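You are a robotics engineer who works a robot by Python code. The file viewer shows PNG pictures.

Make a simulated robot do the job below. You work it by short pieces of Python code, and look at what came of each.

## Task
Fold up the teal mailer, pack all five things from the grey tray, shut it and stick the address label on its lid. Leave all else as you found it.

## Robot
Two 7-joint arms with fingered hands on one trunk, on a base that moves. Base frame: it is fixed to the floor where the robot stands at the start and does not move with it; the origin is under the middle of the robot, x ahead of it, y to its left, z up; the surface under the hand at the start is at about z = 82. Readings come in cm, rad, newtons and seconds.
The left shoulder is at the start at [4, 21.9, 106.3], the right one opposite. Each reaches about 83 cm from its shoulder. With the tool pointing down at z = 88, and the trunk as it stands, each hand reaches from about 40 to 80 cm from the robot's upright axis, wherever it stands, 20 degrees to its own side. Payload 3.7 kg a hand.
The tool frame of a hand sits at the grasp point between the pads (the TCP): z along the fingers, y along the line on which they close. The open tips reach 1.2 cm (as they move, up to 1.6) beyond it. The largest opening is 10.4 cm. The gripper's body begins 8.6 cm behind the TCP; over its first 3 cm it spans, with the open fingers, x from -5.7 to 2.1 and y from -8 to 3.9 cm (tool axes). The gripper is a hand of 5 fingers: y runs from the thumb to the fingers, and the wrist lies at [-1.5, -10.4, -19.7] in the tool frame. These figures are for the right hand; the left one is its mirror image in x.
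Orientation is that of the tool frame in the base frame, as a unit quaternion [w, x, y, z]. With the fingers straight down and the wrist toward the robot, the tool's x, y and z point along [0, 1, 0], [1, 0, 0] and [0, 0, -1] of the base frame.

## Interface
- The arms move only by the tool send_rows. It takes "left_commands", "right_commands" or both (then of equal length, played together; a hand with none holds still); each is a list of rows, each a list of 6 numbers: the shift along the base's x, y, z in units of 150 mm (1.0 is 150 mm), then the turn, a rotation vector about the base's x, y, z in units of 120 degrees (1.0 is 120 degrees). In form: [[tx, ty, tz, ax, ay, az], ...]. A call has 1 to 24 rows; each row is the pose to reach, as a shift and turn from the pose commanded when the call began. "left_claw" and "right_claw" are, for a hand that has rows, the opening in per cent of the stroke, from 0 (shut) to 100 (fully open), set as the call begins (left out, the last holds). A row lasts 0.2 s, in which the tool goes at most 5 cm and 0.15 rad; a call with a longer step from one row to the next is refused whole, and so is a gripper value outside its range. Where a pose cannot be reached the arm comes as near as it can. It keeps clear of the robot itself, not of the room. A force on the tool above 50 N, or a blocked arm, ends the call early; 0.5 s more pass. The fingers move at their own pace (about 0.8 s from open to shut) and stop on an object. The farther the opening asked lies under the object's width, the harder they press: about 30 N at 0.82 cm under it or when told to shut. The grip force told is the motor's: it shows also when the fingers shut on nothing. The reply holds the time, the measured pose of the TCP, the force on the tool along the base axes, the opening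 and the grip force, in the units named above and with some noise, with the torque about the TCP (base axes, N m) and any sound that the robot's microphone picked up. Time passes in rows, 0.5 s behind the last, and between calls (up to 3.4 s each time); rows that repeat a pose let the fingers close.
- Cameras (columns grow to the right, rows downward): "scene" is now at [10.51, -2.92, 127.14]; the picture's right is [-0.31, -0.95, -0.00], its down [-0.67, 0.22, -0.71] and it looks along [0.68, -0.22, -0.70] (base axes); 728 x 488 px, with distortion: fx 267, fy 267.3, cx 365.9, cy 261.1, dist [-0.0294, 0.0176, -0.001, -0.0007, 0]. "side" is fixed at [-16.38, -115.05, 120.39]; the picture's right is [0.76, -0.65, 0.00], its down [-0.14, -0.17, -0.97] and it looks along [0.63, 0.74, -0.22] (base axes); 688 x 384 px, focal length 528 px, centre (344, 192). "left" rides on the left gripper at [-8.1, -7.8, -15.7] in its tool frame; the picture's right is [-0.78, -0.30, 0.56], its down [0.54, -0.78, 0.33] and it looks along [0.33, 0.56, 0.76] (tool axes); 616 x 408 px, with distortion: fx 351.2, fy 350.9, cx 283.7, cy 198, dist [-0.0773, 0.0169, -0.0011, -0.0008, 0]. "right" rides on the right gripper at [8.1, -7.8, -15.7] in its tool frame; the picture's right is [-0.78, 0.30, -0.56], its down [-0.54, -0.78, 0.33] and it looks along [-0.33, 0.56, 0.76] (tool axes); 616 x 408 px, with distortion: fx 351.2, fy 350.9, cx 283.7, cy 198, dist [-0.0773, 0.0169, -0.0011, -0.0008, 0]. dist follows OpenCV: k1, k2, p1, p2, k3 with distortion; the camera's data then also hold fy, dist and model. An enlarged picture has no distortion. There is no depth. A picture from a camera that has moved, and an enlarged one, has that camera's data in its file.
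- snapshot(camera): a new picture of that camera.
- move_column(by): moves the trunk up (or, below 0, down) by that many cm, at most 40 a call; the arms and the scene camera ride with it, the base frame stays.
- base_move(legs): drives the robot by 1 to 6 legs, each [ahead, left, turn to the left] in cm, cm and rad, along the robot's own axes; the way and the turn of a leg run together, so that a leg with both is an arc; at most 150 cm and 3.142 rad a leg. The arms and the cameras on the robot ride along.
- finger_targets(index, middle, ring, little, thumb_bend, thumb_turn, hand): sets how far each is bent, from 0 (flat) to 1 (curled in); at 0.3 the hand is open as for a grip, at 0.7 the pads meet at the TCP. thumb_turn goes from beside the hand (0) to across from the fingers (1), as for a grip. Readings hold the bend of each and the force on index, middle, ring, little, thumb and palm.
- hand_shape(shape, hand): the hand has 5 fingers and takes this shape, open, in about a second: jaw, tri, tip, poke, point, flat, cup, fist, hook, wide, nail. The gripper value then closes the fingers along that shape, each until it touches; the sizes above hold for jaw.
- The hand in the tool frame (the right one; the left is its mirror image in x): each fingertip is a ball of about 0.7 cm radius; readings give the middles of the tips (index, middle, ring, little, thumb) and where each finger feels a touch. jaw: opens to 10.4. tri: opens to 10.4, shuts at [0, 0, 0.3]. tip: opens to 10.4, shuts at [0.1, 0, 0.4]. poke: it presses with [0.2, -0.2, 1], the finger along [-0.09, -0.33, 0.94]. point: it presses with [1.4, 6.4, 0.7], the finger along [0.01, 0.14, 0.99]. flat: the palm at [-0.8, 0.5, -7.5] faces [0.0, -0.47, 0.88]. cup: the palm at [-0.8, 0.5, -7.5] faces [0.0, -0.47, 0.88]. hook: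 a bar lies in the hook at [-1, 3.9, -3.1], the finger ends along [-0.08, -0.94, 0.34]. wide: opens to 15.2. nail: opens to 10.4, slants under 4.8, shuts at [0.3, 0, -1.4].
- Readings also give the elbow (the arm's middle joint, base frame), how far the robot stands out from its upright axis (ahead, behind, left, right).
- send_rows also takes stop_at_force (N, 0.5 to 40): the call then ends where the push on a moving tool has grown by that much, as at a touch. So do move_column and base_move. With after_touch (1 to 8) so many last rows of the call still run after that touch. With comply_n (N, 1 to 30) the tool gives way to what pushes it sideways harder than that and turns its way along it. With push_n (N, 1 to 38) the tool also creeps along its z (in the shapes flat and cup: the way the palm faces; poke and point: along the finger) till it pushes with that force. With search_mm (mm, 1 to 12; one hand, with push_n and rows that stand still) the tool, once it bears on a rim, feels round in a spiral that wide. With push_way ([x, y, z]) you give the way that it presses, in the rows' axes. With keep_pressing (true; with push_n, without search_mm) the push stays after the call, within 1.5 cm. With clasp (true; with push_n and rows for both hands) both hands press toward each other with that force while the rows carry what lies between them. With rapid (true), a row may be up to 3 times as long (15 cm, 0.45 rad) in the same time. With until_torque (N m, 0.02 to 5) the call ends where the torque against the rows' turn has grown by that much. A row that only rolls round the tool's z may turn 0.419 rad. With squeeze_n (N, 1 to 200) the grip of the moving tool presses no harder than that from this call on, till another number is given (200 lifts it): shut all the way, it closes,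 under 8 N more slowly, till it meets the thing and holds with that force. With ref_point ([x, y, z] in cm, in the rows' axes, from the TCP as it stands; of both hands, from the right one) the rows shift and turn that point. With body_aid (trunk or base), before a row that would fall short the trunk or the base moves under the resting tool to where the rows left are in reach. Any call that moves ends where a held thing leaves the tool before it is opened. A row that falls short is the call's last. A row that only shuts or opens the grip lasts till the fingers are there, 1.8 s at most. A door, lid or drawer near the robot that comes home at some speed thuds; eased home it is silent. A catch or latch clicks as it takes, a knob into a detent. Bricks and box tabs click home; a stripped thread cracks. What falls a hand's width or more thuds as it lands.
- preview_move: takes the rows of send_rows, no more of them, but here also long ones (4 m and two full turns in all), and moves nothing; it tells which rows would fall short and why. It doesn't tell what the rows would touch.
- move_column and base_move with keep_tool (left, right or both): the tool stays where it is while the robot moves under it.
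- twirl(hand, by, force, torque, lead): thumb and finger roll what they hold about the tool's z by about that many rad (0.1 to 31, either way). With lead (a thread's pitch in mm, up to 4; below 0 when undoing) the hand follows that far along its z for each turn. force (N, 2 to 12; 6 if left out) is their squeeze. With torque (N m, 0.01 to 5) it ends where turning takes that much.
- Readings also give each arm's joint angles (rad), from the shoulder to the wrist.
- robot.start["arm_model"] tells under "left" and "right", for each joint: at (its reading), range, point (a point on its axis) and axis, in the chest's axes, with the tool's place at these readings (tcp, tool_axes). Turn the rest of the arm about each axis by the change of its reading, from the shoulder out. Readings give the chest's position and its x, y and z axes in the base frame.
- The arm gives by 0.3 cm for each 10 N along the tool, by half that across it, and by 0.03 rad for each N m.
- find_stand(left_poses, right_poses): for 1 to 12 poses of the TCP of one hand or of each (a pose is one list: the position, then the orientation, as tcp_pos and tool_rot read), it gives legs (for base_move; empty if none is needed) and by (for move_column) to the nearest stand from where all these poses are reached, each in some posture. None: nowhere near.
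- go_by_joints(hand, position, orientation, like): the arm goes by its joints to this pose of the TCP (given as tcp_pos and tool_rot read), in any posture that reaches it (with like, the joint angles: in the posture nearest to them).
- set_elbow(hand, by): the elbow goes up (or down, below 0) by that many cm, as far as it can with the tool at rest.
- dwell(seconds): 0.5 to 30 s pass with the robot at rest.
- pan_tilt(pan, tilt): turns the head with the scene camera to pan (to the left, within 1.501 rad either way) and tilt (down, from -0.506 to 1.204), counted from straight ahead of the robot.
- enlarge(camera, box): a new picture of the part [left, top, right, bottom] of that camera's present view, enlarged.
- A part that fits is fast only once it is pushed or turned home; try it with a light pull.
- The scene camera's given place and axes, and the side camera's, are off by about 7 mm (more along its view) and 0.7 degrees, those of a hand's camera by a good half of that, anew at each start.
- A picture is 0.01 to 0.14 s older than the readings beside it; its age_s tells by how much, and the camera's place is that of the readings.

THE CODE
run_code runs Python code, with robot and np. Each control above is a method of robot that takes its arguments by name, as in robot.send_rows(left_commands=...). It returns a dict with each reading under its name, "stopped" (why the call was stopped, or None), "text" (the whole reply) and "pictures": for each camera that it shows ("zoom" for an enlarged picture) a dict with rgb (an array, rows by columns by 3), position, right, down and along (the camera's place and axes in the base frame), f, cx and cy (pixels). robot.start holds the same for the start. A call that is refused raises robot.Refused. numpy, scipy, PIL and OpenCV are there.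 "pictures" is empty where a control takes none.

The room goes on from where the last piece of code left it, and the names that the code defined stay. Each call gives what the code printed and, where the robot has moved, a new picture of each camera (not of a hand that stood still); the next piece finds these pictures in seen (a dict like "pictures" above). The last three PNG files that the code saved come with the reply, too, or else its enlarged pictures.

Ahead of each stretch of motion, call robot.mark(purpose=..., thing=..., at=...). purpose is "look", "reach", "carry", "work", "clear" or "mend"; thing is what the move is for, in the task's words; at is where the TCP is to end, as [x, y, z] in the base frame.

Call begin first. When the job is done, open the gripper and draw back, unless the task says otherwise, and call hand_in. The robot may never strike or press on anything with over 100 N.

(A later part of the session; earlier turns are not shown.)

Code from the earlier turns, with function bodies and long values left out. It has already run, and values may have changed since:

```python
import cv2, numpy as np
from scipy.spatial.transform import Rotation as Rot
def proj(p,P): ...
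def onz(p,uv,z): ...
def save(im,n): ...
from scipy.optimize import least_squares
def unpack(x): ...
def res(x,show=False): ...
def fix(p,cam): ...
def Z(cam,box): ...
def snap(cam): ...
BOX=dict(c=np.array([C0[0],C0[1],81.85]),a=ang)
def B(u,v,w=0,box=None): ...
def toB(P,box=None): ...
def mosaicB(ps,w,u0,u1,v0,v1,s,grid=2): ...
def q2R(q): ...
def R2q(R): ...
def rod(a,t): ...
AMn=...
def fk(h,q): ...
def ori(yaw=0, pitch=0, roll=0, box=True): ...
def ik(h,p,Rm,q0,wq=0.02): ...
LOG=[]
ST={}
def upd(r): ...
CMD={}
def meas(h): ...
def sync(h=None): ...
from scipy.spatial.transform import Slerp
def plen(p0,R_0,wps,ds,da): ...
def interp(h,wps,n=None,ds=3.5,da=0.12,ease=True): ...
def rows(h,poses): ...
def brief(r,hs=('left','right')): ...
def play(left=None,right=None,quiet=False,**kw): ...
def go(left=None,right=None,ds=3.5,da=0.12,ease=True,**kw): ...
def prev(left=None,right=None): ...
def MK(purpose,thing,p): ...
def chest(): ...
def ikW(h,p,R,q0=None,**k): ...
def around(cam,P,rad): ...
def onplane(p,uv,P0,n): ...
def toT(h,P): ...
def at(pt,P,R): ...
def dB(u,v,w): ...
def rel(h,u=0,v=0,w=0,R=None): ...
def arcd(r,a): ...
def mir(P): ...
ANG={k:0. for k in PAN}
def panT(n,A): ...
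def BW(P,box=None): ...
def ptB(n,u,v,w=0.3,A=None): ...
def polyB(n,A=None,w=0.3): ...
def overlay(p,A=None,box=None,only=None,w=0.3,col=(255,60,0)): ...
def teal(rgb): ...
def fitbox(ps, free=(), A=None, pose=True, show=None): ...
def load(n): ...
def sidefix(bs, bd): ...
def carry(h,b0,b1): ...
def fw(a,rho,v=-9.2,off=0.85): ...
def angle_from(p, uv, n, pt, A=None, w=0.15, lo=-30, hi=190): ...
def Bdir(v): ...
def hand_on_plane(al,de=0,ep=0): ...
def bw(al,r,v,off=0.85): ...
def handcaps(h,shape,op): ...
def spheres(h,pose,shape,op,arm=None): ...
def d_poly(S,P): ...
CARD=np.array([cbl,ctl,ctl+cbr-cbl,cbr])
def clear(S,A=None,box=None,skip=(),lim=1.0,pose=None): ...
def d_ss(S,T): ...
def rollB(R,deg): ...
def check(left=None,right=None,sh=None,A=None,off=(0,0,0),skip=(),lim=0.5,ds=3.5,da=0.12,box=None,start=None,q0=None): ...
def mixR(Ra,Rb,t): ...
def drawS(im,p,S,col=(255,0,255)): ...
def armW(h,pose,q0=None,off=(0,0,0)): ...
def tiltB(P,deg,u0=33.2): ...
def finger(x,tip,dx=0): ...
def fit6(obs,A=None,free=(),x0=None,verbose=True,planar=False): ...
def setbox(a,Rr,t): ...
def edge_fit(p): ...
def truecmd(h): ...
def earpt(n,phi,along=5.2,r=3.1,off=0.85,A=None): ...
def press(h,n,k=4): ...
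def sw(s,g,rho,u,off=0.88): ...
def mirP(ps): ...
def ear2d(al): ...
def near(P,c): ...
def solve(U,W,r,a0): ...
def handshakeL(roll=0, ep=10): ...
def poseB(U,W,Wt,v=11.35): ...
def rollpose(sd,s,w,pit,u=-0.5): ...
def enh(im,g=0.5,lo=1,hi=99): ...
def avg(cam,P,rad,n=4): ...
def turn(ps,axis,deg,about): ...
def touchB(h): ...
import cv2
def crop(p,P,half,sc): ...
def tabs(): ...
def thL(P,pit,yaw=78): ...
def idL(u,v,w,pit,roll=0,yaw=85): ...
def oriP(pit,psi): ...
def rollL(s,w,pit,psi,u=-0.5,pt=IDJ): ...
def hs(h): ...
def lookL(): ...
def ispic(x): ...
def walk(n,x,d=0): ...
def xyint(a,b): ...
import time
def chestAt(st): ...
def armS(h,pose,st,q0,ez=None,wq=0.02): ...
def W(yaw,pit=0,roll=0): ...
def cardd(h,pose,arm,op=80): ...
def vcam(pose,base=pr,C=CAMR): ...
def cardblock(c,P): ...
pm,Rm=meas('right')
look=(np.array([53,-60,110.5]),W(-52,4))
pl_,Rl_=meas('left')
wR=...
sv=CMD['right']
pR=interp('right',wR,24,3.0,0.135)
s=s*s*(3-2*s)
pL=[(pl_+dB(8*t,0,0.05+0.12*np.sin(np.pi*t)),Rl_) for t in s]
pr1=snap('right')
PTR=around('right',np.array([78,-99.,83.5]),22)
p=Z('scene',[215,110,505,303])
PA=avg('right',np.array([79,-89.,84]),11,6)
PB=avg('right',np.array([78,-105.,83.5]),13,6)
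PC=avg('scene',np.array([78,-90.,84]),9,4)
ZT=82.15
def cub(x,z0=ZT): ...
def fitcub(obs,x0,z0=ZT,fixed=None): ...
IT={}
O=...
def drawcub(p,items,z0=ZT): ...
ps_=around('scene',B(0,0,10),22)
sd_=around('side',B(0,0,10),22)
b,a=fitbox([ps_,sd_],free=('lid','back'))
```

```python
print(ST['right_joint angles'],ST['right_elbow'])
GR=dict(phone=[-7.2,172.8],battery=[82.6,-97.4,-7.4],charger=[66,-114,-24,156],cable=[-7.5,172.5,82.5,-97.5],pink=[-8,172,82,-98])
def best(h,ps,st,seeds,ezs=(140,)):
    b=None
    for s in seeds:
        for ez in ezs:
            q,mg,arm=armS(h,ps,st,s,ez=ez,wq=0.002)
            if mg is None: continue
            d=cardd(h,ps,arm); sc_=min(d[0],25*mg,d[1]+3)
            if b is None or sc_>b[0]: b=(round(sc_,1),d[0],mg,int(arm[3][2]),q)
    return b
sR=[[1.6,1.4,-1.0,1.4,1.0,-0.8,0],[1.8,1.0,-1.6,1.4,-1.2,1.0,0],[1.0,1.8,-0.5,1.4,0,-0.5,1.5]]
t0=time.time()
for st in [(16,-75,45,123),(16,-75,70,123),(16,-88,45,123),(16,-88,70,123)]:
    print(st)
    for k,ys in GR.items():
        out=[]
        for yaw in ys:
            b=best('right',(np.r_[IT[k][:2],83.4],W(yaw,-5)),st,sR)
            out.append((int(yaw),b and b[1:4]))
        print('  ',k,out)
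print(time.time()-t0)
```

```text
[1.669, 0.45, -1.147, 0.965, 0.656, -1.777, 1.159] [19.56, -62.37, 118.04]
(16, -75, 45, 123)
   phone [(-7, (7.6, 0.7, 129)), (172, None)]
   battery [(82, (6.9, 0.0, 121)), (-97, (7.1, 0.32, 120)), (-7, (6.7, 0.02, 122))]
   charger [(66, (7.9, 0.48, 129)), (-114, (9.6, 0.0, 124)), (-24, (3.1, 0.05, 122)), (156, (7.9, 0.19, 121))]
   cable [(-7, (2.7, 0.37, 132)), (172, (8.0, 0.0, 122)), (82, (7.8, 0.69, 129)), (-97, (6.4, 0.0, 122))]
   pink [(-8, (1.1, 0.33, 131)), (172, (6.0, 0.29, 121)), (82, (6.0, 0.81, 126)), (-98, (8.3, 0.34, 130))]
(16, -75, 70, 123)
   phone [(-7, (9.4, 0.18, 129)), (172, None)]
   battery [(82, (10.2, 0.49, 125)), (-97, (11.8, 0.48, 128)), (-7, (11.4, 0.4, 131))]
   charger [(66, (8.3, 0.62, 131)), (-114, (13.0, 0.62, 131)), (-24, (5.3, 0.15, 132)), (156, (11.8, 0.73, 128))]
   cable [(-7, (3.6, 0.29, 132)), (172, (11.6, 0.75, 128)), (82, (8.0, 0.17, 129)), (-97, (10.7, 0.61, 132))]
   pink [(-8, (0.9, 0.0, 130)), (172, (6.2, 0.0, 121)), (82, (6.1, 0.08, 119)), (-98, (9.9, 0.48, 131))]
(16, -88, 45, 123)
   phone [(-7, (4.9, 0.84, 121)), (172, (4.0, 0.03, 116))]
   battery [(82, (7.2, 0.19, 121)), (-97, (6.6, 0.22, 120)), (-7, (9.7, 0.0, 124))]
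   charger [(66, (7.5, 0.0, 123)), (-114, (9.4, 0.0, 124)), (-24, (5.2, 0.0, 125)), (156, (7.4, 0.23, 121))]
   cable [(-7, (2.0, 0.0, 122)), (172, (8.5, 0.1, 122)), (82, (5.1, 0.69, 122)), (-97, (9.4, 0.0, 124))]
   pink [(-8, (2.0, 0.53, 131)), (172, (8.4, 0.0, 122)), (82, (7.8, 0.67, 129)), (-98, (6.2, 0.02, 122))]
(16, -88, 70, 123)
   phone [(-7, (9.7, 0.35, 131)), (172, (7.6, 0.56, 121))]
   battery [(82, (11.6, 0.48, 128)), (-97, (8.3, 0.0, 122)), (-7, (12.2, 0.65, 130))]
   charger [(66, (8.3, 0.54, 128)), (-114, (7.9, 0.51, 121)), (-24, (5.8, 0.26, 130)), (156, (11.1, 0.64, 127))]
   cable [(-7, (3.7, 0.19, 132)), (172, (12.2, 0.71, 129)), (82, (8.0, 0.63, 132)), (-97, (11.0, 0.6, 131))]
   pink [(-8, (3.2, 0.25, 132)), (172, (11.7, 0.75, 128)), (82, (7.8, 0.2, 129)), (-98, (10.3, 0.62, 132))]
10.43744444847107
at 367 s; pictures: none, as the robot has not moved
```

```python
qs=None
for L in LOG[::-1][1:]:
    if 'right_joint angles' in L: qs=np.array(L['right_joint angles']); break
qe=np.array(ST['right_joint angles']); print(qs,qe)
c,A=chest(); m=AMn['right']; lo,hi=m['rg'][:,0],m['rg'][:,1]; mid=(lo+hi)/2; hw=(hi-lo)/2
def track(h,q,poses,cA,k=0,pw=1,Wt=np.ones(7),ref=None,sub=2):
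    c,A=cA; m=AMn[h]; lo,hi=m['rg'][:,0],m['rg'][:,1]; mid=(lo+hi)/2 if ref is None else ref; hw=(hi-lo)/2; out=[]; q=np.array(q,float)
    for P,R in poses:
        p=A.T@(P-c); Rm=A.T@R.as_matrix()
        for it in range(4):
            t,Rq,Pj,Ax=fk(h,q); e=np.r_[(p-t)/100,Rot.from_matrix(Rm@Rq.T).as_rotvec()]
            J=np.r_[np.cross(Ax,t-Pj).T/100,Ax.T]; Wi=np.diag(1/Wt); Jp=Wi@J.T@np.linalg.inv(J@Wi@J.T+1e-6*np.eye(6))
            dq=Jp@e
            if it==0: z=(q-mid)/hw; dq+=(np.eye(7)-Jp@J)@(-k*np.sign(z)*np.abs(z)**pw)
            q=np.clip(q+dq,lo,hi)
        out.append(q.copy())
    return out
for k,pw in [(0,1),(0.02,1),(0.1,1),(0.3,1),(0.05,3),(0.3,3),(0.3,7)]:
    print(k,pw,np.round(track('right',qs,pR,(c,A),k,pw)[-1],2))
for Wt in ([3,3,2,2,1,1,1],[10,10,5,5,1,1,1],[1,1,1,1,3,3,3]):
    print(Wt,np.round(track('right',qs,pR,(c,A),0,1,np.array(Wt,float))[-1],2))
print(fk('right',qs)[2][3],fk('right',qe)[2][3],A.T@(np.array(ST['right_elbow'])-c))
print(robot.start['arm_model']['right'] if len(str(robot.start['arm_model']['right']))<1500 else list(robot.start['arm_model']['right'].keys()))
```

```text
[ 1.07  0.39 -1.11  1.32  1.55 -1.23 -0.88] [ 1.67  0.45 -1.15  0.96  0.66 -1.78  1.16]
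0 1 [ 1.68  0.46 -1.18  0.97  0.68 -1.76  1.17]
0.02 1 [ 1.65  0.44 -1.11  0.97  0.62 -1.78  1.14]
0.1 1 [ 1.58  0.4  -0.93  0.97  0.45 -1.82  1.07]
0.3 1 [ 1.51  0.35 -0.74  0.97  0.26 -1.86  0.98]
0.05 3 [ 1.69  0.46 -1.23  0.97  0.72 -1.75  1.18]
0.3 3 [ 1.75  0.48 -1.35  0.97  0.82 -1.71  1.22]
0.3 7 [ 1.76  0.48 -1.37  0.97  0.84 -1.71  1.23]
[3, 3, 2, 2, 1, 1, 1] [ 1.59  0.41 -0.97  0.97  0.49 -1.81  1.09]
[10, 10, 5, 5, 1, 1, 1] [ 1.54  0.37 -0.82  0.97  0.34 -1.84  1.02]
[1, 1, 1, 1, 3, 3, 3] [ 1.8   0.48 -1.47  0.97  0.92 -1.67  1.26]
[ 30.71 -32.2  -13.34] [ 33.   -33.89   3.86] [ 32.78 -33.99   3.88]
{'at': [0.26215, 1.89543, 0.29793, 2.19702, 1.75842, -1.31371, 0.71052], 'range': [[-1.15192, 2.96706], [-0.40143, 2.56563], [-2.56563, 2.56563], [0.03491, 2.51327], [-2.86234, 2.86234], [-2.00713, 2.00713], [-3.00197, 3.00197]], 'point': [[3.87, -14.89, 0.09], [3.87, -21.74, 0.1], [3.08, -30.75, 3.04], [2.93, -51.6, 10.95], [10.71, -47.1, 14.29], [25.4, -34.52, 19.02], [28.72, -34.53, 14.64]], 'axis': [[0.0, -1.0, 0.0016], [-0.9655, -0.0004, -0.2604], [-0.083, -0.9473, 0.3095], [-0.5194, 0.3062, 0.7978], [0.7378, 0.6318, 0.2378], [0.5205, -0.7567, 0.3955], [0.6033, -0.0019, -0.7975]], 'slides': [False, False, False, False, False, False, False], 'tcp': [35.88, -33.07, -0.69], 'tool_axes': [[-0.0005, 1.0, -0.0027], [1.0, 0.0005, 0.0018], [0.0018, -0.0027, -1.0]]}
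at 367 s; pictures: none, as the robot has not moved
```

```python
def path(start,wps,h='right',ds=3.5,da=0.13,n=None,ease=True):
    sv=CMD[h]; CMD[h]=start
    try: return interp(h,wps,n,ds,da,ease)
    finally: CMD[h]=sv
def simP(h,q0,poses,cA,op=60,shape='jaw',lim=2.0,skip=('base',),A=None,verbose=True,tag=''):
    qs=track(h,q0,poses,cA); c,Am=cA; m=AMn[h]; lo,hi=m['rg'][:,0],m['rg'][:,1]; worst={}; mg=(9,0,0); err=0; ez=[]
    for i,(q,ps) in enumerate(zip(qs,poses)):
        t,R,P,Ax=fk(h,q); arm=P@Am.T+c; err=max(err,np.linalg.norm(Am@t+c-ps[0])); ez.append(arm[3][2])
        d=np.minimum(q-lo,hi-q); j=int(d.argmin())
        if d[j]<mg[0]: mg=(round(float(d[j]),2),j+1,i)
        S=spheres(h,ps,shape,op,arm); o=clear(S,A,None,skip,lim,ps); o['wall']=round(float(94-(S[:,0]+S[:,3]).max()),1); o.pop('table')
        for k,v in o.items():
            v=v if isinstance(v,tuple) else (v,)
            if k not in worst or v[0]<worst[k][0]: worst[k]=v+(i,)
    dq=np.abs(np.diff(np.vstack([q0,qs]),axis=0)).max()
    if verbose: print(tag,'n',len(poses),'mg',mg,'err %.1f dq %.2f'%(err,dq),'ez %d..%d>%d'%(min(ez),max(ez),ez[-1]),worst)
    return qs[-1],worst,mg
STD=(16,-77,70,123.3); cA=chestAt(STD)
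G={k:(np.r_[IT[k][:2],z],W(y,p)) for k,z,y,p in [('phone',83.2,-7.2,0),('cable',83.3,-7.5,-6),('battery',83.2,82.6,0),('charger',84.3,66,0),('pink',83.5,82,0)]}
G['cable2']=(np.r_[IT['cable'][:2],83.3],W(172.5,0))
for k,ps in G.items():
    for s in sR+[[2.2,1.2,-1.8,1.4,1.5,-0.5,-1.0],[2.2,1.2,-1.8,1.4,0,-0.5,-2.0],[2.2,1.2,-1.8,1.4,0,-0.5,0.5]]:
        q,mg,arm=armS('right',ps,STD,s,ez=140,wq=0.002)
        if mg: print(k,np.round(q,2),mg,cardd('right',ps,arm),np.round(arm[3]))
```

```text
phone [ 0.57  1.9  -2.29  1.53  2.27  0.46  0.53] 0.26 (8.5, 5.7) [ 64. -97. 130.]
phone [ 1.13  2.14 -2.41  1.53 -0.37 -0.23  2.77] 0.13 (6.2, 5.7) [  58. -104.  129.]
phone [ 1.15  2.15 -2.41  1.53 -0.31 -0.22  2.69] 0.13 (6.1, 5.7) [  58. -105.  129.]
phone [ 0.44  1.86 -2.22  1.53 -0.89 -0.5  -2.53] 0.33 (8.8, 5.7) [ 65. -95. 130.]
phone [ 1.14  2.14 -2.41  1.53 -0.35 -0.22  2.75] 0.13 (6.2, 5.7) [  58. -104.  129.]
cable [ 0.85  2.12 -2.24  1.95 -0.13 -0.48  2.66] 0.31 (3.0, 14.3) [  60. -102.  133.]
cable [ 0.76  2.08 -2.21  1.95 -0.2  -0.49  2.78] 0.2 (3.1, 14.3) [  61. -101.  133.]
cable [ 0.8   2.1  -2.22  1.95 -0.17 -0.48  2.73] 0.25 (3.1, 14.3) [  60. -101.  133.]
cable [-0.05  1.93 -1.74  1.95 -0.56 -0.64 -2.81] 0.17 (4.2, 14.3) [ 66. -91. 133.]
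cable [ 0.83  2.11 -2.23  1.95 -0.14 -0.48  2.69] 0.3 (3.0, 14.3) [  60. -102.  133.]
battery [ 0.08  1.68 -1.75  1.03 -2.27 -1.04 -2.42] 0.56 (9.9, 3.4) [ 67. -92. 125.]
battery [ 0.08  1.68 -1.75  1.03 -2.27 -1.04 -2.42] 0.56 (9.9, 3.4) [ 67. -92. 125.]
charger [ 0.26  1.93 -1.86  1.71 -1.86 -0.69 -2.81] 0.17 (7.7, 12.0) [ 65. -94. 132.]
charger [ 0.19  1.92 -1.81  1.71  1.31  0.71  0.32] 0.62 (7.7, 12.0) [ 66. -93. 132.]
charger [ 0.24  1.93 -1.85  1.71 -1.85 -0.69 -2.81] 0.17 (7.7, 12.0) [ 65. -94. 132.]
pink [-1.12  1.41 -1.25  0.91 -1.79 -1.54 -2.79] 0.01 (6.4, 14.3) [ 65. -97. 120.]
pink [-1.07  1.41 -1.31  0.91 -1.78 -1.55 -2.79] 0.06 (6.2, 14.3) [ 65. -97. 120.]
cable2 [ 0.27  1.73 -1.73  1.16 -0.25  1.22 -0.04] 0.76 (10.8, 4.7) [ 67. -93. 126.]
at 367 s; pictures: none, as the robot has not moved
```

```python
def up(ps,d): return (ps[0]+[0,0,d],ps[1])
def yawof(R): y=R.apply([0,1,0]); return np.degrees(np.arctan2(y[1],y[0]))
def carry(g,pl,zc=97.5):
    sl=Slerp([0,1],Rot.concatenate([g[1],pl[1]]))
    x,y=g[0][:2]; xm=max(x,77)
    w=[up(g,5.5),(np.array([xm,(y-70)/2+1,92.5]),sl(0.1)),(np.array([74,-67,95.5]),sl(0.25)),(np.array([62,-56,zc]),sl(0.55)),(np.array([48.5,-46,zc]),sl(0.85))]
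    return w+[(np.r_[pl[0][:2]+[-0.3,-3],95.5],sl(1)),(np.r_[pl[0][:2],92.5],pl[1]),pl]
def PLC(u,v,w,yaw,pit=0): return (B(u,v,w),ori(yaw,pit))
def sols(ps,st,seeds,ezs=(140,126)):
    out=[]
    for s in seeds:
        for ez in ezs:
            q,mg,arm=armS('right',ps,st,s,ez=ez,wq=0.002)
            if mg and mg>0.1 and not any(np.abs(q-o).max()<0.25 for o in out) and cardd('right',ps,arm)[0]>2: out.append(q)
    return out
seeds=[[0.3,1.9,-1.9,1.5,1.5,0.6,0.4],[0.3,1.9,-1.9,1.5,-1.5,-0.6,-2.5],[0.8,2.0,-2.1,1.5,-0.3,-0.4,2.5],[1.0,1.6,-1.6,1.2,0.5,1.0,0.8]]
for st in [(16,-77,70,123.3),(16,-77,52,123.3)]:
  print(st)
  for k,pls in [('phone',[0]),('cable',[0]),('cable2',[90]),('battery',[0,90]),('charger',[0,90]),('pink',[0,90])]:
    for q0 in sols(G[k],st,seeds):
        for y in pls:
            q,w,mg=simP('right',q0,path(G[k],carry(G[k],PLC(-0.4,0,3,y))),chestAt(st),lim=0,verbose=False)
            print(' ',k,y,np.round(q0,1),'->',np.round(q,1),mg,w['card'])
```

```text
(16, -77, 70, 123.3)
  phone 0 [ 0.6  1.9 -2.3  1.5  2.3  0.5  0.5] -> [-1.2  2.6  0.8  1.5  1.3 -1.3  2.5] (0.0, 5, 6) (-0.6, 14)
  phone 0 [-0.4  1.8 -1.6  1.5  2.3  0.7  0.9] -> [-1.2  2.6  0.8  1.5  1.3 -1.3  2.5] (0.0, 5, 9) (-0.6, 14)
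  phone 0 [ 0.4  1.9 -2.2  1.5 -0.9 -0.5 -2.5] -> [-1.2  2.6  0.7  1.6  1.3 -1.2 -3. ] (0.0, 7, 6) (2.5, 14)
  phone 0 [-0.5  1.8 -1.6  1.5 -0.9 -0.7 -2.2] -> [-1.2  2.6  0.7  1.6  1.3 -1.2 -3. ] (0.0, 2, 10) (2.5, 14)
  phone 0 [ 1.1  2.1 -2.4  1.5 -0.4 -0.2  2.8] -> [-1.2  2.6  0.8  1.5  1.3 -1.3  2.5] (0.0, 2, 20) (5.4, 13)
  phone 0 [ 1.4  2.3 -2.4  1.5  0.4 -0.2  1.8] -> [ 1.3  0.2 -1.7  1.2  0.8 -1.6  2.1] (0.0, 6, 19) (4.1, 20)
  cable 0 [ 0.1  1.9 -1.8  2.   2.6  0.6  0.2] -> [-1.2  2.6  0.8  1.5  1.3 -1.3  2.5] (0.0, 5, 4) (-0.0, 12)
  cable 0 [-0.6  1.9 -1.3  2.   2.5  0.8  0.6] -> [-1.2  2.6  0.8  1.5  1.3 -1.3  2.5] (0.0, 2, 7) (-0.0, 12)
  cable 0 [-0.1  1.9 -1.7  2.  -0.6 -0.6 -2.8] -> [-1.2  2.6  0.7  1.6  1.3 -1.2 -3. ] (0.0, 2, 9) (2.9, 12)
  cable 0 [-0.7  1.9 -1.3  2.  -0.6 -0.8 -2.5] -> [-1.2  2.6  0.7  1.6  1.3 -1.2 -3. ] (0.0, 2, 7) (2.4, 11)
  cable 0 [ 0.8  2.1 -2.2  2.  -0.2 -0.5  2.8] -> [-1.2  2.6  0.8  1.5  1.3 -1.3  2.5] (0.0, 2, 17) (3.4, 0)
  cable2 90 [-0.1  1.7 -1.5  1.2 -0.1  1.2 -0.1] -> [-1.2  2.6  0.6  1.6  0.6 -0.2  1.5] (0.0, 2, 21) (6.0, 15)
  cable2 90 [ 0.1  1.7 -1.6  1.2 -0.2  1.2 -0.1] -> [-1.2  2.6  0.5  1.5  0.1 -0.2  2.1] (0.0, 2, 20) (6.0, 15)
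  battery 0 [ 0.1  1.7 -1.8  1.   0.9  1.   0.7] -> [ 1.1  0.2 -1.5  1.2  0.6 -1.7  2. ] (0.0, 6, 18) (0.7, 19)
  battery 90 [ 0.1  1.7 -1.8  1.   0.9  1.   0.7] -> [-1.2  2.6  0.7  1.6  0.8 -0.3  1.4] (0.0, 2, 23) (3.7, 12)
  battery 0 [ 0.   1.7 -1.7  1.  -2.3 -1.  -2.4] -> [ 1.1  0.2 -1.5  1.2 -2.5  1.7 -1.1] (0.0, 6, 18) (1.3, 19)
  battery 90 [ 0.   1.7 -1.7  1.  -2.3 -1.  -2.4] -> [-1.2  2.6  0.7  1.6 -2.4  0.3 -1.8] (0.0, 2, 23) (3.7, 12)
  charger 0 [ 0.2  1.9 -1.8  1.7  1.3  0.7  0.3] -> [-1.2  2.6  1.4  2.5  2.9  2.  -0.8] (0.0, 2, 10) (2.3, 11)
  charger 90 [ 0.2  1.9 -1.8  1.7  1.3  0.7  0.3] -> [ 0.7  0.5 -0.8  1.4  0.7 -1.   0.1] (0.18, 4, 15) (-4.0, 21)
  charger 0 [-0.5  1.9 -1.4  1.7  1.5  1.   0.3] -> [-1.2  2.6  1.4  2.5  2.9  2.  -0.8] (0.0, 2, 9) (2.1, 11)
  charger 90 [-0.5  1.9 -1.4  1.7  1.5  1.   0.3] -> [-1.2  2.6  0.4  1.6  2.9  0.2 -0.5] (0.0, 2, 11) (3.7, 10)
  charger 0 [ 0.2  1.9 -1.8  1.7 -1.8 -0.7 -2.8] -> [-1.2  2.6  0.7  1.6  1.3 -1.2 -3. ] (0.0, 7, 6) (2.1, 11)
  charger 90 [ 0.2  1.9 -1.8  1.7 -1.8 -0.7 -2.8] -> [ 0.7  0.5 -0.8  1.4 -2.4  1.  -3. ] (0.0, 7, 24) (-4.2, 21)
  charger 0 [-0.7  1.9 -1.2  1.7 -1.5 -1.  -2.9] -> [-1.2  2.6  0.7  1.6  1.3 -1.2 -3. ] (0.0, 2, 8) (2.1, 11)
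  charger 90 [-0.7  1.9 -1.2  1.7 -1.5 -1.  -2.9] -> [-1.2  2.6  0.2  1.6 -0.7 -0.3 -3. ] (0.0, 2, 8) (3.7, 10)
  charger 0 [ 0.5  2.  -2.   1.7  1.2  0.6  0.4] -> [ 1.2  0.2 -1.7  1.2  0.8 -1.6  2.1] (0.03, 6, 18) (4.5, 10)
  charger 90 [ 0.5  2.  -2.   1.7  1.2  0.6  0.4] -> [-1.2  2.6  0.7  1.6  0.8 -0.3  1.4] (0.0, 1, 22) (3.7, 10)
  charger 0 [ 1.3  2.2 -2.3  1.7 -0.2  0.3  1.4] -> [-1.2  2.6  0.8  1.5  1.3 -1.3  2.5] (0.0, 2, 17) (4.5, 10)
  charger 90 [ 1.3  2.2 -2.3  1.7 -0.2  0.3  1.4] -> [-1.2  2.6  0.6  1.6  0.5 -0.2  1.7] (0.0, 2, 17) (3.7, 10)
  charger 0 [ 1.2  2.2 -2.2  1.7  0.1  0.3  1.2] -> [ 1.1  0.2 -1.4  1.2  0.6 -1.7  2. ] (0.0, 6, 15) (-4.0, 15)
  charger 90 [ 1.2  2.2 -2.2  1.7  0.1  0.3  1.2] -> [-1.2  2.6  0.6  1.6  0.7 -0.2  1.5] (0.0, 2, 19) (3.7, 10)
  pink 0 [-0.9  1.4 -1.5  0.9  1.4  1.6  0.3] -> [-1.2  2.6  1.4  2.5  2.9  2.  -0.8] (0.0, 2, 13) (2.7, 18)
  pink 90 [-0.9  1.4 -1.5  0.9  1.4  1.6  0.3] -> [-1.2  2.6  0.4  1.6  2.9  0.2 -0.5] (0.0, 2, 13) (3.7, 16)
  pink 0 [-0.9  1.4 -1.5  0.9 -1.7 -1.6 -2.8] -> [-1.2  2.6  0.7  1.6  1.3 -1.2 -3. ] (0.0, 2, 13) (2.5, 18)
  pink 90 [-0.9  1.4 -1.5  0.9 -1.7 -1.6 -2.8] -> [-1.2  2.6  0.2  1.6 -0.7 -0.3 -3. ] (0.0, 2, 14) (3.7, 16)
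(16, -77, 52, 123.3)
  phone 0 [-0.6  1.9 -0.9  1.6  2.6  0.4  0.2] -> [-1.2  2.6  1.9  2.5  2.9  2.  -1.7] (0.0, 5, 5) (2.2, 12)
  phone 0 [-0.7  2.  -0.9  1.6 -0.6 -0.4 -2.8] -> [-1.2  2.6  0.8  1.7  1.2 -1.2 -3. ] (0.0, 2, 7) (3.6, 14)
  phone 0 [ 0.1  1.8 -1.3  1.6 -0.1 -0.3  2.7] -> [-1.2  2.6  1.   1.6  1.2 -1.4  2.6] (0.0, 2, 11) (5.4, 13)
  phone 0 [ 0.9  1.8 -1.9  1.6  0.4 -0.4  2. ] -> [ 1.2 -0.3 -1.6  0.6  0.7 -1.4  1.8] (0.0, 6, 18) (0.7, 19)
  cable 0 [-1.   2.2 -0.7  2.  -0.4 -0.6 -2.8] -> [-1.2  2.6  0.8  1.7  1.2 -1.2 -3. ] (0.0, 2, 4) (3.8, 1)
  cable 0 [-0.3  1.9 -1.   2.   0.1 -0.6  2.7] -> [-1.2  2.6  1.   1.6  1.2 -1.4  2.6] (0.0, 2, 8) (3.5, 0)
  cable2 90 [ 1.   1.5 -1.8  1.1 -0.9  1.5  0.4] -> [ 0.8 -0.  -0.8  1.  -2.5  1.   2.9] (0.0, 7, 19) (-5.1, 23)
  battery 0 [ 1.3  1.5 -2.1  1.  -0.2  0.8  1.3] -> [ 0.3 -0.4  0.2  1.7 -2.9  0.9  3. ] (0.0, 7, 8) (-5.1, 13)
  battery 90 [ 1.3  1.5 -2.1  1.  -0.2  0.8  1.3] -> [ 0.8 -0.1 -0.6  1.  -2.6  1.1  2.8] (0.0, 7, 12) (-6.9, 21)
  battery 0 [ 0.8  1.5 -1.6  1.  -0.2  0.8  1.3] -> [ 0.3 -0.4  0.2  1.7 -2.9  0.9  3. ] (0.0, 7, 8) (-6.2, 13)
  battery 90 [ 0.8  1.5 -1.6  1.  -0.2  0.8  1.3] -> [ 0.8 -0.1 -0.6  1.  -2.6  1.1  2.8] (0.0, 7, 12) (-6.3, 20)
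  charger 0 [-0.6  2.  -0.8  1.7  1.2  0.5  0.4] -> [-1.2  2.6  2.   1.8  2.9  2.  -1.9] (0.0, 2, 8) (2.1, 11)
  charger 90 [-0.6  2.  -0.8  1.7  1.2  0.5  0.4] -> [-1.2  2.6  0.9  1.5  1.  -0.3  1.1] (0.0, 1, 18) (3.7, 10)
  charger 0 [ 0.6  1.8 -1.5  1.7  0.   0.2  1.3] -> [-1.2  2.6  1.   1.6  1.2 -1.4  2.6] (0.0, 2, 11) (4.5, 10)
  charger 90 [ 0.6  1.8 -1.5  1.7  0.   0.2  1.3] -> [-1.2  2.6  0.8  1.5  1.  -0.3  1.1] (0.0, 2, 14) (3.7, 10)
  charger 0 [-0.6  2.  -0.7  1.7 -1.8 -0.5 -2.8] -> [-1.2  2.6  0.8  1.7  1.2 -1.2 -3. ] (0.0, 2, 8) (2.5, 12)
  charger 90 [-0.6  2.  -0.7  1.7 -1.8 -0.5 -2.8] -> [-1.2  2.6  0.4  1.6 -0.7 -0.3 -3. ] (0.0, 2, 11) (3.7, 10)
  charger 0 [ 0.1  1.8 -1.1  1.7 -2.5 -0.3 -2.3] -> [-1.2  2.6  1.   1.6 -2.   1.4 -0.6] (0.0, 2, 14) (4.5, 10)
  charger 90 [ 0.1  1.8 -1.1  1.7 -2.5 -0.3 -2.3] -> [-1.2  2.6  0.9  1.5 -2.2  0.3 -2.1] (0.0, 2, 15) (3.7, 10)
  pink 0 [ 0.1  1.7 -1.7  1.1  0.7  1.1  0.5] -> [-1.2  2.6  1.   1.6  1.2 -1.4  2.6] (0.0, 2, 20) (4.6, 15)
  pink 90 [ 0.1  1.7 -1.7  1.1  0.7  1.1  0.5] -> [-1.2  2.6  0.9  1.5  1.  -0.3  1.1] (0.0, 2, 21) (3.7, 16)
  pink 0 [-0.   1.7 -1.6  1.1 -2.4 -1.1 -2.6] -> [-1.2  2.6  1.   1.6 -2.   1.4 -0.6] (0.0, 2, 21) (4.6, 15)
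  pink 90 [-0.   1.7 -1.6  1.1 -2.4 -1.1 -2.6] -> [-1.2  2.6  0.9  1.5 -2.2  0.3 -2.1] (0.0, 2, 21) (3.7, 16)
at 367 s; pictures: none, as the robot has not moved
```

```python
GLy=dict(phone=[-7.2],battery=[-97.4,-7.4],charger=[-114,-24],cable=[-7.5,-97.5,-187.5],pink=[-8,-98])
sL=[[1.7,0.6,-2.0,1.2,1.2,-0.8,-0.8],[1.7,0.6,-2.0,1.2,0.8,-0.8,1.0],[1.7,1.0,-2.0,1.2,1.5,-0.8,-2.0]]
def bestL(ps,st):
    b=None
    for s in sL:
        q,mg,arm=armS('left',ps,st,s,ez=128,wq=0.004)
        if mg is None or q[1]>1.5: continue
        d=cardd('left',ps,arm); sc_=min(d[0],25*mg)
        if b is None or sc_>b[0]: b=(sc_,d[0],mg,int(arm[3][2]),q)
    return b
for st in [(16,-82,-30,123),(16,-92,-30,123),(16,-76,-45,123),(16,-86,-45,123),(16,-76,-60,123),(16,-86,-60,123)]:
    print(st, np.round(chestAt(st)[0]+chestAt(st)[1]@[3.9,21.7,0],1))
    for k,ys in GLy.items():
        print('  ',k,[(int(y),(lambda b:b and b[1:4])(bestL((np.r_[IT[k][:2],83.4],W(y,0)),st))) for y in ys])
```

```text
(16, -82, -30, 123) [ 30.2 -65.2 123. ]
   phone [(-7, (1.9, 0.08, 117))]
   battery [(-97, None), (-7, (7.6, 0.06, 122))]
   charger [(-114, (7.8, 0.08, 119)), (-24, (4.1, 0.12, 124))]
   cable [(-7, (1.8, 0.35, 120)), (-97, (6.1, 0.16, 119)), (-187, None)]
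   pink [(-8, (-0.6, 0.16, 119)), (-98, (-1.6, 0.3, 113))]
(16, -92, -30, 123) [ 30.2 -75.2 123. ]
   phone [(-7, (5.9, 0.22, 120))]
   battery [(-97, (0.7, 0.17, 114)), (-7, (7.9, 0.1, 123))]
   charger [(-114, (6.8, 0.13, 120)), (-24, (3.1, 0.12, 123))]
   cable [(-7, (2.0, 0.1, 124)), (-97, (6.7, 0.21, 120)), (-187, None)]
   pink [(-8, (1.2, 0.28, 121)), (-98, (4.5, 0.22, 118))]
(16, -76, -45, 123) [ 34.1 -63.4 123. ]
   phone [(-7, (4.4, 0.15, 119))]
   battery [(-97, (5.5, 0.08, 116)), (-7, (9.5, 0.08, 123))]
   charger [(-114, (10.4, 0.16, 120)), (-24, (5.3, 0.1, 123))]
   cable [(-7, (2.6, 0.11, 124)), (-97, (8.4, 0.29, 120)), (-187, None)]
   pink [(-8, (0.6, 0.26, 119)), (-98, (3.3, 0.14, 116))]
(16, -86, -45, 123) [ 34.1 -73.4 123. ]
   phone [(-7, (8.2, 0.07, 123))]
   battery [(-97, (5.4, 0.07, 118)), (-7, (8.9, 0.11, 123))]
   charger [(-114, (8.4, 0.23, 120)), (-24, (4.4, 0.14, 122))]
   cable [(-7, (3.0, 0.09, 124)), (-97, (7.7, 0.31, 121)), (-187, (3.8, 0.3, 116))]
   pink [(-8, (2.1, 0.17, 123)), (-98, (6.5, 0.26, 120))]
(16, -76, -60, 123) [ 36.7 -68.5 123. ]
   phone [(-7, (8.5, 0.06, 122))]
   battery [(-97, (7.5, 0.12, 119)), (-7, (9.1, 0.12, 123))]
   charger [(-114, (9.7, 0.32, 120)), (-24, (5.7, 0.24, 121))]
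   cable [(-7, (3.4, 0.09, 123)), (-97, (8.5, 0.32, 121)), (-187, (4.0, 0.28, 116))]
   pink [(-8, (2.1, 0.07, 123)), (-98, (6.9, 0.27, 120))]
(16, -86, -60, 123) [ 36.7 -78.5 123. ]
   phone [(-7, (8.8, 0.1, 123))]
   battery [(-97, (6.6, 0.13, 119)), (-7, (7.5, 0.53, 121))]
   charger [(-114, None), (-24, None)]
   cable [(-7, (3.4, 0.13, 122)), (-97, (7.4, 0.58, 121)), (-187, (7.2, 0.24, 120))]
   pink [(-8, (2.9, 0.09, 124)), (-98, (7.6, 0.32, 121))]
at 367 s; pictures: none, as the robot has not moved
```

```python
GL={k:(np.r_[IT[k][:2],z],W(y,0)) for k,z,y in [('phone',83.2,-7.2),('battery',83.2,-97.4),('charger',84.3,-114),('cable',83.4,-97.5),('pink',83.5,-98)]}
def startL(ps,st,mgw=0.25):
    # highest elbow that leaves a joint margin
    best=None
    for s in sL:
        for ez in (128,123,120,117):
            q,mg,arm=armS('left',ps,st,s,ez=ez,wq=0.004)
            if mg is None or q[1]>1.5: continue
            d=cardd('left',ps,arm)[0]; sc_=min(d,25*mg)
            if best is None or sc_>best[0]: best=(sc_,q,d,mg)
    return best
for st in [(16,-80,-50,123.3),(16,-84,-38,123.3)]:
    print(st)
    for k,g in GL.items():
        b=startL(g,st)
        ps=path(g,carry(g,PLC(-0.4,0,3,0)),'left')
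        q,w,mg=simP('left',b[1],ps,chestAt(st),lim=1.5,tag='  %s %s d%.1f'%(k,np.round(b[1],1),b[2])); print('      end',np.round(q,2))
```

```text
(16, -80, -50, 123.3)
  phone [ 1.5  0.6 -2.2  1.1  1.  -0.9  1.8] d6.7 n 32 mg (0.0, 2, 16) err 15.7 dq 0.26 ez 114..140>131 {'card': (3.7, 15), 'wall': (5.4, 0)}
      end [ 1.18  2.57 -2.57  1.67  1.16  0.46  0.55]
  battery [ 1.3  1.  -1.9  0.9  2.6 -0.8 -1.5] d5.7 n 29 mg (0.0, 2, 14) err 17.7 dq 0.40 ez 118..138>126 {'card': (6.8, 0), 'wall': (1.6, 0)}
      end [ 1.4   2.57 -2.43  1.76  2.86 -0.21 -1.59]
  charger [ 1.3  1.2 -1.9  1.3  2.4 -0.8 -1.5] d9.6 n 27 mg (0.0, 2, 12) err 17.7 dq 0.34 ez 120..138>126 {'card': (10.3, 0), 'wall': (8.1, 0)}
      end [ 1.4   2.57 -2.43  1.76  2.86 -0.21 -1.59]
  cable [ 1.5  1.  -2.2  1.4  2.4 -0.4 -1.1] d8.4 n 29 mg (0.0, 2, 13) err 17.6 dq 0.51 ez 112..138>126 {'card': (8.1, 8), 'wall': (11.2, 5)}
      end [ 1.4   2.57 -2.43  1.76  2.86 -0.21 -1.59]
  pink [ 1.5  0.6 -2.2  1.   2.6 -0.5 -1.1] d6.3 n 33 mg (0.0, 3, 6) err 17.7 dq 0.56 ez 111..138>126 {'card': (7.5, 0), 'wall': (11.1, 7)}
      end [ 1.4   2.57 -2.43  1.76  2.86 -0.21 -1.59]
(16, -84, -38, 123.3)
  phone [ 1.5  0.3 -2.3  1.   1.1 -0.8  1.6] d5.7 n 32 mg (0.0, 3, 10) err 12.4 dq 0.33 ez 111..141>131 {'card': (3.7, 15), 'wall': (5.4, 0)}
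      end [ 1.14  2.41 -2.57  1.62  1.15  0.41  0.61]
  battery [ 1.3  0.7 -1.9  0.6  2.6 -1.  -1.6] d3.0 n 29 mg (0.0, 2, 15) err 12.8 dq 0.29 ez 117..135>126 {'card': (4.6, 0), 'wall': (1.6, 0)}
      end [ 1.4   2.57 -2.36  1.63  2.86 -0.22 -1.41]
  charger [ 1.4  1.  -2.   1.2  2.5 -0.9 -1.6] d8.6 n 27 mg (0.0, 2, 14) err 12.8 dq 0.25 ez 120..135>126 {'card': (9.5, 0), 'wall': (8.1, 0)}
      end [ 1.4   2.57 -2.36  1.63  2.86 -0.22 -1.41]
  cable [ 1.4  0.8 -2.1  1.3  2.4 -0.5 -1.1] d7.0 n 29 mg (0.0, 2, 16) err 13.2 dq 0.36 ez 116..135>126 {'card': (8.1, 0), 'wall': (11.2, 5)}
      end [ 1.4   2.57 -2.36  1.63  2.86 -0.22 -1.41]
  pink [ 1.4  0.4 -2.2  0.9  2.7 -0.6 -1.2] d4.9 n 33 mg (0.0, 3, 9) err 15.3 dq 0.43 ez 110..134>126 {'card': (6.4, 0), 'wall': (11.1, 7)}
      end [ 1.4   2.57 -2.36  1.63  2.86 -0.22 -1.41]
at 367 s; pictures: none, as the robot has not moved
```

```python
BOX0=dict(BOX)
def carry2(g,pl,zc=94.5):
    sl=Slerp([0,1],Rot.concatenate([g[1],pl[1]])); x,y=g[0][:2]
    e=B(-1.5,-15,0); 
    return [up(g,4.5),(np.array([0.65*x+0.35*max(e[0],75),0.65*y+0.35*e[1],zc-2.5]),sl(0.25)),(np.r_[e[:2],zc],sl(0.75)),(np.r_[pl[0][:2]+dB(0,-2,0)[:2],zc-0.7],sl(1)),(np.r_[pl[0][:2],91.5],pl[1]),pl]
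for bx in [(75,-56,0),(75,-52,8)]:
  BOX.update(c=np.array([bx[0],bx[1],81.85]),a=np.radians(bx[2]))
  for st in [(16,-82,-36,123.3),(16,-80,-45,123.3)]:
    print(bx,st)
    for k,g in GL.items():
        b=startL(g,st)
        for y in ([0] if k=='phone' else [-90]):
            ps=path(g,carry2(g,PLC(-0.4,0,3,y)),'left')
            q,w,mg=simP('left',b[1],ps,chestAt(st),lim=1.5,tag='  %s %s d%.1f'%(k,np.round(b[1],1),b[2])); print('      end',np.round(q,2))
BOX.update(BOX0)
```

```text
(75, -56, 0) (16, -82, -36, 123.3)
  phone [ 1.5  0.2 -2.3  0.8  1.3 -0.7  1.6] d4.2 n 20 mg (0.0, 3, 7) err 2.7 dq 0.19 ez 113..131>113 {'card': (4.4, 11), 'wall': (5.4, 0)}
      end [ 2.25  2.03 -2.57  1.89  0.6  -0.84  0.99]
  battery [ 1.3  0.5 -1.9  0.4  2.7 -1.  -1.6] d1.9 n 16 mg (0.04, 3, 15) err 0.0 dq 0.22 ez 116..124>122 {'card': (3.7, 0), 'wall': (1.6, 0)}
      end [ 1.81  1.53 -2.53  1.23  2.69 -0.93 -1.87]
  charger [ 1.4  0.9 -2.   1.1  2.5 -0.9 -1.6] d8.9 n 14 mg (0.19, 3, 13) err 0.0 dq 0.17 ez 119..123>122 {'card': (9.9, 0), 'wall': (8.1, 0)}
      end [ 1.66  1.54 -2.37  1.23  2.67 -0.94 -1.86]
  cable [ 1.4  0.7 -2.1  1.2  2.4 -0.5 -1.1] d6.8 n 17 mg (0.0, 3, 16) err 0.1 dq 0.20 ez 120..125>122 {'card': (7.9, 6), 'wall': (12.3, 0)}
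      end [ 1.84  1.53 -2.57  1.23  2.69 -0.93 -1.87]
  pink [ 1.4  0.3 -2.2  0.7  2.7 -0.7 -1.2] d3.0 n 20 mg (0.0, 3, 10) err 4.2 dq 0.25 ez 118..128>122 {'card': (4.8, 0), 'wall': (12.3, 18)}
      end [ 1.87  1.53 -2.57  1.23  2.69 -0.93 -1.87]
(75, -56, 0) (16, -80, -45, 123.3)
  phone [ 1.5  0.4 -2.3  1.   1.1 -0.8  1.7] d6.2 n 20 mg (0.0, 3, 10) err 0.0 dq 0.21 ez 110..128>110 {'card': (4.4, 11), 'wall': (5.4, 0)}
      end [ 2.16  2.3  -2.41  1.96  0.58 -0.91  0.86]
  battery [ 1.3  0.8 -1.9  0.7  2.6 -0.9 -1.5] d5.1 n 16 mg (0.13, 3, 15) err 0.0 dq 0.18 ez 117..123>118 {'card': (6.3, 0), 'wall': (1.6, 0)}
      end [ 1.95  1.88 -2.43  1.32  2.33 -1.01 -1.69]
  charger [ 1.4  1.1 -2.   1.3  2.4 -0.8 -1.5] d9.6 n 14 mg (0.18, 3, 13) err 0.0 dq 0.17 ez 119..122>119 {'card': (10.5, 0), 'wall': (8.1, 0)}
      end [ 1.84  1.84 -2.39  1.32  2.41 -0.97 -1.73]
  cable [ 1.5  0.9 -2.2  1.3  2.5 -0.4 -1.2] d8.2 n 17 mg (0.03, 3, 6) err 0.0 dq 0.15 ez 112..126>112 {'card': (7.9, 6), 'wall': (12.3, 0)}
      end [ 2.35  2.07 -2.46  1.32  1.94 -1.23 -1.53]
  pink [ 1.5  0.5 -2.2  0.9  2.6 -0.5 -1.1] d5.6 n 20 mg (0.0, 3, 7) err 0.6 dq 0.16 ez 111..128>111 {'card': (6.9, 0), 'wall': (12.4, 2)}
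      end [ 2.38  2.09 -2.46  1.32  1.91 -1.25 -1.52]
(75, -52, 8) (16, -82, -36, 123.3)
  phone [ 1.5  0.2 -2.3  0.8  1.3 -0.7  1.6] d4.2 n 21 mg (0.0, 3, 8) err 0.4 dq 0.18 ez 112..131>112 {'card': (5.8, 0), 'wall': (5.4, 0)}
      end [ 2.26  2.11 -2.55  1.86  0.59 -0.9   0.98]
  battery [ 1.3  0.5 -1.9  0.4  2.7 -1.  -1.6] d1.9 n 17 mg (0.0, 3, 16) err 0.7 dq 0.21 ez 116..124>121 {'card': (3.7, 0), 'wall': (1.6, 0)}
      end [ 1.9   1.63 -2.57  1.19  2.64 -0.93 -1.81]
  charger [ 1.4  0.9 -2.   1.1  2.5 -0.9 -1.6] d8.9 n 15 mg (0.1, 3, 14) err 0.0 dq 0.18 ez 119..123>121 {'card': (9.9, 0), 'wall': (8.1, 0)}
      end [ 1.76  1.62 -2.46  1.19  2.67 -0.93 -1.83]
  cable [ 1.4  0.7 -2.1  1.2  2.4 -0.5 -1.1] d6.8 n 18 mg (0.0, 3, 16) err 2.0 dq 0.21 ez 119..125>121 {'card': (8.2, 0), 'wall': (12.3, 0)}
      end [ 1.95  1.64 -2.57  1.2   2.62 -0.94 -1.8 ]
  pink [ 1.4  0.3 -2.2  0.7  2.7 -0.7 -1.2] d3.0 n 22 mg (0.0, 3, 10) err 7.4 dq 0.16 ez 116..128>117 {'card': (4.8, 0), 'wall': (12.5, 0)}
      end [ 2.34  1.81 -2.57  1.22  2.27 -1.06 -1.63]
(75, -52, 8) (16, -80, -45, 123.3)
  phone [ 1.5  0.4 -2.3  1.   1.1 -0.8  1.7] d6.2 n 21 mg (0.0, 3, 10) err 0.0 dq 0.19 ez 110..128>110 {'card': (6.2, 11), 'wall': (5.4, 0)}
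      end [ 2.15  2.36 -2.35  1.92  0.57 -0.94  0.89]
  battery [ 1.3  0.8 -1.9  0.7  2.6 -0.9 -1.5] d5.1 n 17 mg (0.19, 3, 16) err 0.0 dq 0.17 ez 117..123>117 {'card': (6.2, 0), 'wall': (1.6, 0)}
      end [ 1.97  1.98 -2.37  1.28  2.27 -1.03 -1.63]
  charger [ 1.4  1.1 -2.   1.3  2.4 -0.8 -1.5] d9.6 n 15 mg (0.21, 3, 14) err 0.0 dq 0.17 ez 118..122>118 {'card': (10.5, 0), 'wall': (8.1, 0)}
      end [ 1.88  1.94 -2.36  1.28  2.36 -0.99 -1.67]
  cable [ 1.5  0.9 -2.2  1.3  2.5 -0.4 -1.2] d8.2 n 18 mg (0.01, 3, 6) err 0.0 dq 0.14 ez 111..126>111 {'card': (8.2, 3), 'wall': (12.3, 0)}
      end [ 2.33  2.15 -2.35  1.28  1.88 -1.26 -1.49]
  pink [ 1.5  0.5 -2.2  0.9  2.6 -0.5 -1.1] d5.6 n 22 mg (0.0, 3, 7) err 0.8 dq 0.14 ez 110..128>110 {'card': (6.8, 0), 'wall': (12.5, 0)}
      end [ 2.34  2.16 -2.34  1.28  1.87 -1.27 -1.49]
at 367 s; pictures: none, as the robot has not moved
```

```python
def track(h,q,poses,cA,marg=0.03):
    c,A=cA; m=AMn[h]; lo,hi=m['rg'][:,0]+marg,m['rg'][:,1]-marg; out=[]; q=np.array(q,float)
    for P,R in poses:
        p=A.T@(P-c); Rm=A.T@R.as_matrix()
        for it in range(5):
            t,Rq,Pj,Ax=fk(h,q); e=np.r_[(p-t)/100,Rot.from_matrix(Rm@Rq.T).as_rotvec()]
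            J=np.r_[np.cross(Ax,t-Pj).T/100,Ax.T]; free=np.ones(7,bool); dq=np.zeros(7)
            for _ in range(3):
                Jf=J[:,free]; dq[free]=Jf.T@np.linalg.solve(Jf@Jf.T+2e-5*np.eye(6),e-J[:,~free]@dq[~free])
                bad=free&((q+dq<lo)|(q+dq>hi))
                if not bad.any(): break
                dq[bad]=np.clip(q+dq,lo,hi)[bad]-q[bad]; free&=~bad
            q=q+np.clip(dq,-0.3,0.3)
        out.append(q.copy())
    return out
def legto(x,y,hd):
    x0,y0,h0=ST['robot x, y, heading']; th=np.radians(hd)-h0
    d=Rot.from_euler('z',-h0).apply([x-x0,y-y0,0])[:2]
    Vm=np.eye(2) if abs(th)<1e-4 else np.array([[np.sin(th),-(1-np.cos(th))],[1-np.cos(th),np.sin(th)]])/th
    return [float(v) for v in np.r_[np.linalg.solve(Vm,d),th]]
def onstand(P,st):
    x0,y0,h0=ST['robot x, y, heading']; Q=Rot.from_euler('z',np.radians(st[2])-h0)
    return Q.apply(np.array(P)-[x0,y0,0])+[st[0],st[1],0]
park=(np.array([-12.8+48,-28.2-13,119.]),W(-5,25))
pR=path(CMD['right'],[park],'right',ds=3,da=0.1)
q,w,mg=simP('right',ST['right_joint angles'],pR,chest(),op=80); print(np.round(q,2))
t,R,P,Ax=fk('right',q); c,A=chest(); arm=P@A.T+c; S=spheres('right',park,'jaw',80,arm)
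for st,dz in [((0,-36,-5),0),((14.5,-45,-9),0),((14.5,-45,-9),9),((15,-62,-27),9),((16,-80,-45),9)]:
    S2_=S.copy(); S2_[:,:3]=onstand(S[:,:3],st)+[0,0,dz]; print(st,dz,'card',round(d_poly(S2_,CARD).min(),1),'ymin',round((S2_[:,1]-S2_[:,3]).min(),1))
print(onstand(BOX['c']+[2,0,0],(14.5,-45,-9)),legto(14.5,-45,-9))
```

```text
n 11 mg (0.09, 6, 8) err 0.0 dq 0.18 ez 116..118>118 {'card': (7.6, 0), 'wall': (37.7, 0)}
[ 1.68  0.61 -1.    2.12  0.84 -1.91  1.2 ]
(0, -36, -5) 0 card 19.8 ymin -83.9
(14.5, -45, -9) 0 card 10.4 ymin -94.7
(14.5, -45, -9) 9 card 18.0 ymin -94.7
(15, -62, -27) 9 card 18.2 ymin -117.0
(16, -80, -45) 9 card 25.2 ymin -135.7
[ 75.63 -53.46  81.85] [28.621889339672105, -14.493577268940275, -0.14607963267948965]
at 367 s; pictures: none, as the robot has not moved
```

```python
for rel_,yaw,pit in [((48,0,120),20,50),((46,2,121),35,55),((44,-2,120),30,60)]:
    park=(np.array([-12.8+rel_[0],-28.2+rel_[1],rel_[2]]),W(yaw,pit))
    pR=path(CMD['right'],[park],'right',ds=3,da=0.12)
    q,w,mg=simP('right',ST['right_joint angles'],pR,chest(),op=80,lim=4); print(np.round(q,2))
    t,R,P,Ax=fk('right',q); c,A=chest(); arm=P@A.T+c; S=spheres('right',park,'jaw',80,arm); print('elbow rel',np.round(P[3]),'wrist',np.round(P[5]))
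    for st,dz in [((14.5,-45,-9),0),((16,-80,-45),9)]:
        S2_=S.copy(); S2_[:,:3]=onstand(S[:,:3],st)+[0,0,dz]; print('  ',st,dz,'card',round(d_poly(S2_,CARD).min(),1),'ymin',round((S2_[:,1]-S2_[:,3]).min(),1))
p=Z('scene',[500,280,700,414]); save(p['rgb'],'a.png'); PW=p
```

```text
n 14 mg (0.21, 6, 2) err 0.0 dq 0.20 ez 115..117>115 {'card': (7.7, 0), 'wall': (37.4, 0)}
[ 1.58  0.53 -1.16  2.27  0.37 -1.45  1.26]
elbow rel [ 32. -36.   1.] wrist [28. -9. 10.]
   (14.5, -45, -9) 0 card 10.2 ymin -92.7
   (16, -80, -45) 9 card 18.3 ymin -135.2
 n 16 mg (0.21, 4, 15) err 0.0 dq 0.20 ez 112..117>112 {'card': (7.6, 0), 'wall': (37.4, 0)}
[ 1.47  0.63 -1.08  2.3   0.4  -1.1   1.17]
elbow rel [ 31. -39.  -2.] wrist [ 29. -12.  10.]
   (14.5, -45, -9) 0 card 10.6 ymin -95.0
   (16, -80, -45) 9 card 18.9 ymin -136.0
 n 16 mg (0.04, 4, 15) err 0.0 dq 0.21 ez 111..117>111 {'card': (7.5, 0), 'wall': (37.5, 0)}
[ 1.43  0.75 -1.11  2.47  0.21 -1.18  1.29]
elbow rel [ 28. -42.  -2.] wrist [ 26. -14.   7.]
   (14.5, -45, -9) 0 card 12.7 ymin -97.9
   (16, -80, -45) 9 card 20.0 ymin -136.5
at 367 s; pictures: a.png
```

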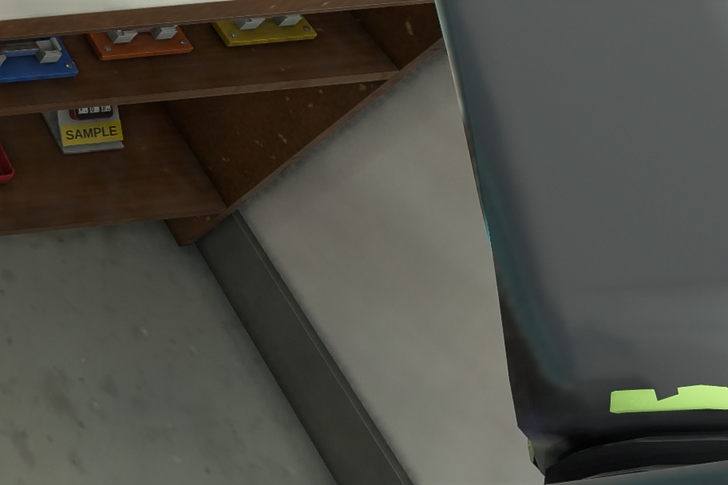

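```python
print('wall foot',onz(PW,(197,244),0),onz(PW,(337,484),0),'cabinet',onz(PW,(180,245),0), 'table corner', onz(pr1,(332,41),81.85), onz(PB,(402,22),81.85), onz(PB,(555,283),81.85))
x0,y0,h0=ST['robot x, y, heading']; cz=ST['chest position'][2]; cur=(x0,y0,np.degrees(h0),cz)
park=(np.array([x0+46,y0-4,118.]),W(15,55))
for ez in (104,100,96):
    q,mg,arm=armS('right',park,cur,[1.3,0.3,-0.7,2.2,0.4,-1.5,1.2],ez=ez,wq=0.002); S=spheres('right',park,'jaw',80,arm); print(np.round(q,2),mg,np.round(arm[3]-[x0,y0,0]))
    for st,dz in [((14.5,-45,-9),0),((16,-80,-45),9)]:
        S2_=S.copy(); S2_[:,:3]=onstand(S[:,:3],st)+[0,0,dz]; print('  ',st,dz,'card',round(d_poly(S2_,CARD).min(),1),'ymin',round((S2_[:,1]-S2_[:,3]).min(),1),'zmin',round((S2_[:,2]-S2_[:,3]).min(),1))
```

```text
wall foot [[  47.74 -132.5     0.  ]] [[  16.41 -133.05    0.  ]] cabinet [[  47.79 -129.92    0.  ]] table corner [[  95.83 -131.94   81.85]] [[  94.82 -129.62   81.85]] [[  70.37 -130.51   81.85]]
[ 1.17  0.45 -0.88  2.44  0.08 -1.6   0.97] 0.05 [ 31. -35. 104.]
   (14.5, -45, -9) 0 card 5.1 ymin -90.7 zmin 97.1
   (16, -80, -45) 9 card 18.7 ymin -133.3 zmin 106.1
[ 1.03  0.34 -0.75  2.44  0.03 -1.61  0.79] 0.05 [ 30. -31. 100.]
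   (14.5, -45, -9) 0 card 3.0 ymin -87.5 zmin 93.1
   (16, -80, -45) 9 card 18.7 ymin -130.7 zmin 102.1
[ 0.91  0.19 -0.62  2.44 -0.04 -1.61  0.59] 0.05 [ 29. -27.  96.]
   (14.5, -45, -9) 0 card 1.4 ymin -82.9 zmin 89.3
   (16, -80, -45) 9 card 18.7 ymin -126.7 zmin 98.3
at 367 s; pictures: none, as the robot has not moved
```

```python
park=(np.array([x0+32,y0-9,93.]),W(45,55))
wp=[(np.array([38,-52,106.]),W(-10,22)),park]
pR=path(CMD['right'],wp,'right',ds=3.5,da=0.135)
q,w,mg=simP('right',ST['right_joint angles'],pR,chest(),op=80,lim=6); print(np.round(q,2))
t,R,P,Ax=fk('right',q); c,A=chest(); arm=P@A.T+c; S=spheres('right',park,'jaw',80,arm); print('elbow rel',np.round(P[3]),'wrist',np.round(P[5]))
for st,dz in [((14.5,-45,-9),0),((15,-62,-27),9),((16,-80,-45),9)]:
    S2_=S.copy(); S2_[:,:3]=onstand(S[:,:3],st)+[0,0,dz]; mm=S2_[:,0]+S2_[:,3]>32
    print('  ',st,dz,'card',round(d_poly(S2_,CARD).min(),1),'ymin',round((S2_[:,1]-S2_[:,3]).min(),1),'z over table',round((S2_[mm,2]-S2_[mm,3]).min()-81.85,1))
prev(right=pR[1::2])
```

```text
n 16 mg (0.03, 4, 15) err 3.8 dq 0.31 ez 96..116>96 {'card': (7.1, 0), 'wall': (38.0, 0)}
[-0.42  0.95 -0.33  2.48 -0.97 -0.07  1.58]
elbow rel [ -2. -47. -18.] wrist [ 18. -26. -19.]
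   (14.5, -45, -9) 0 card 7.9 ymin -98.2 z over table 6.2
   (15, -62, -27) 9 card 9.5 ymin -110.0 z over table 15.2
   (16, -80, -45) 9 card 16.3 ymin -118.8 z over table 23.2
right hand would fall short: row 5, 6, 7, 8 (row 5: joint 4 at its end (1 is at the shoulder); short by 1.9 cm and 0.07 rad; another posture of the arm reaches the last pose; with body_aid the robot looks for a place from which the rows are in reach)
right fingertips at the last pose, as now bent (base frame): [[21.1, -34.5, 96.8], [22.3, -35.8, 96.7], [23.3, -37.1, 97.0], [23.3, -39.1, 97.6], [17.4, -39.1, 88.8]]
at 367 s; pictures: scene, side
```

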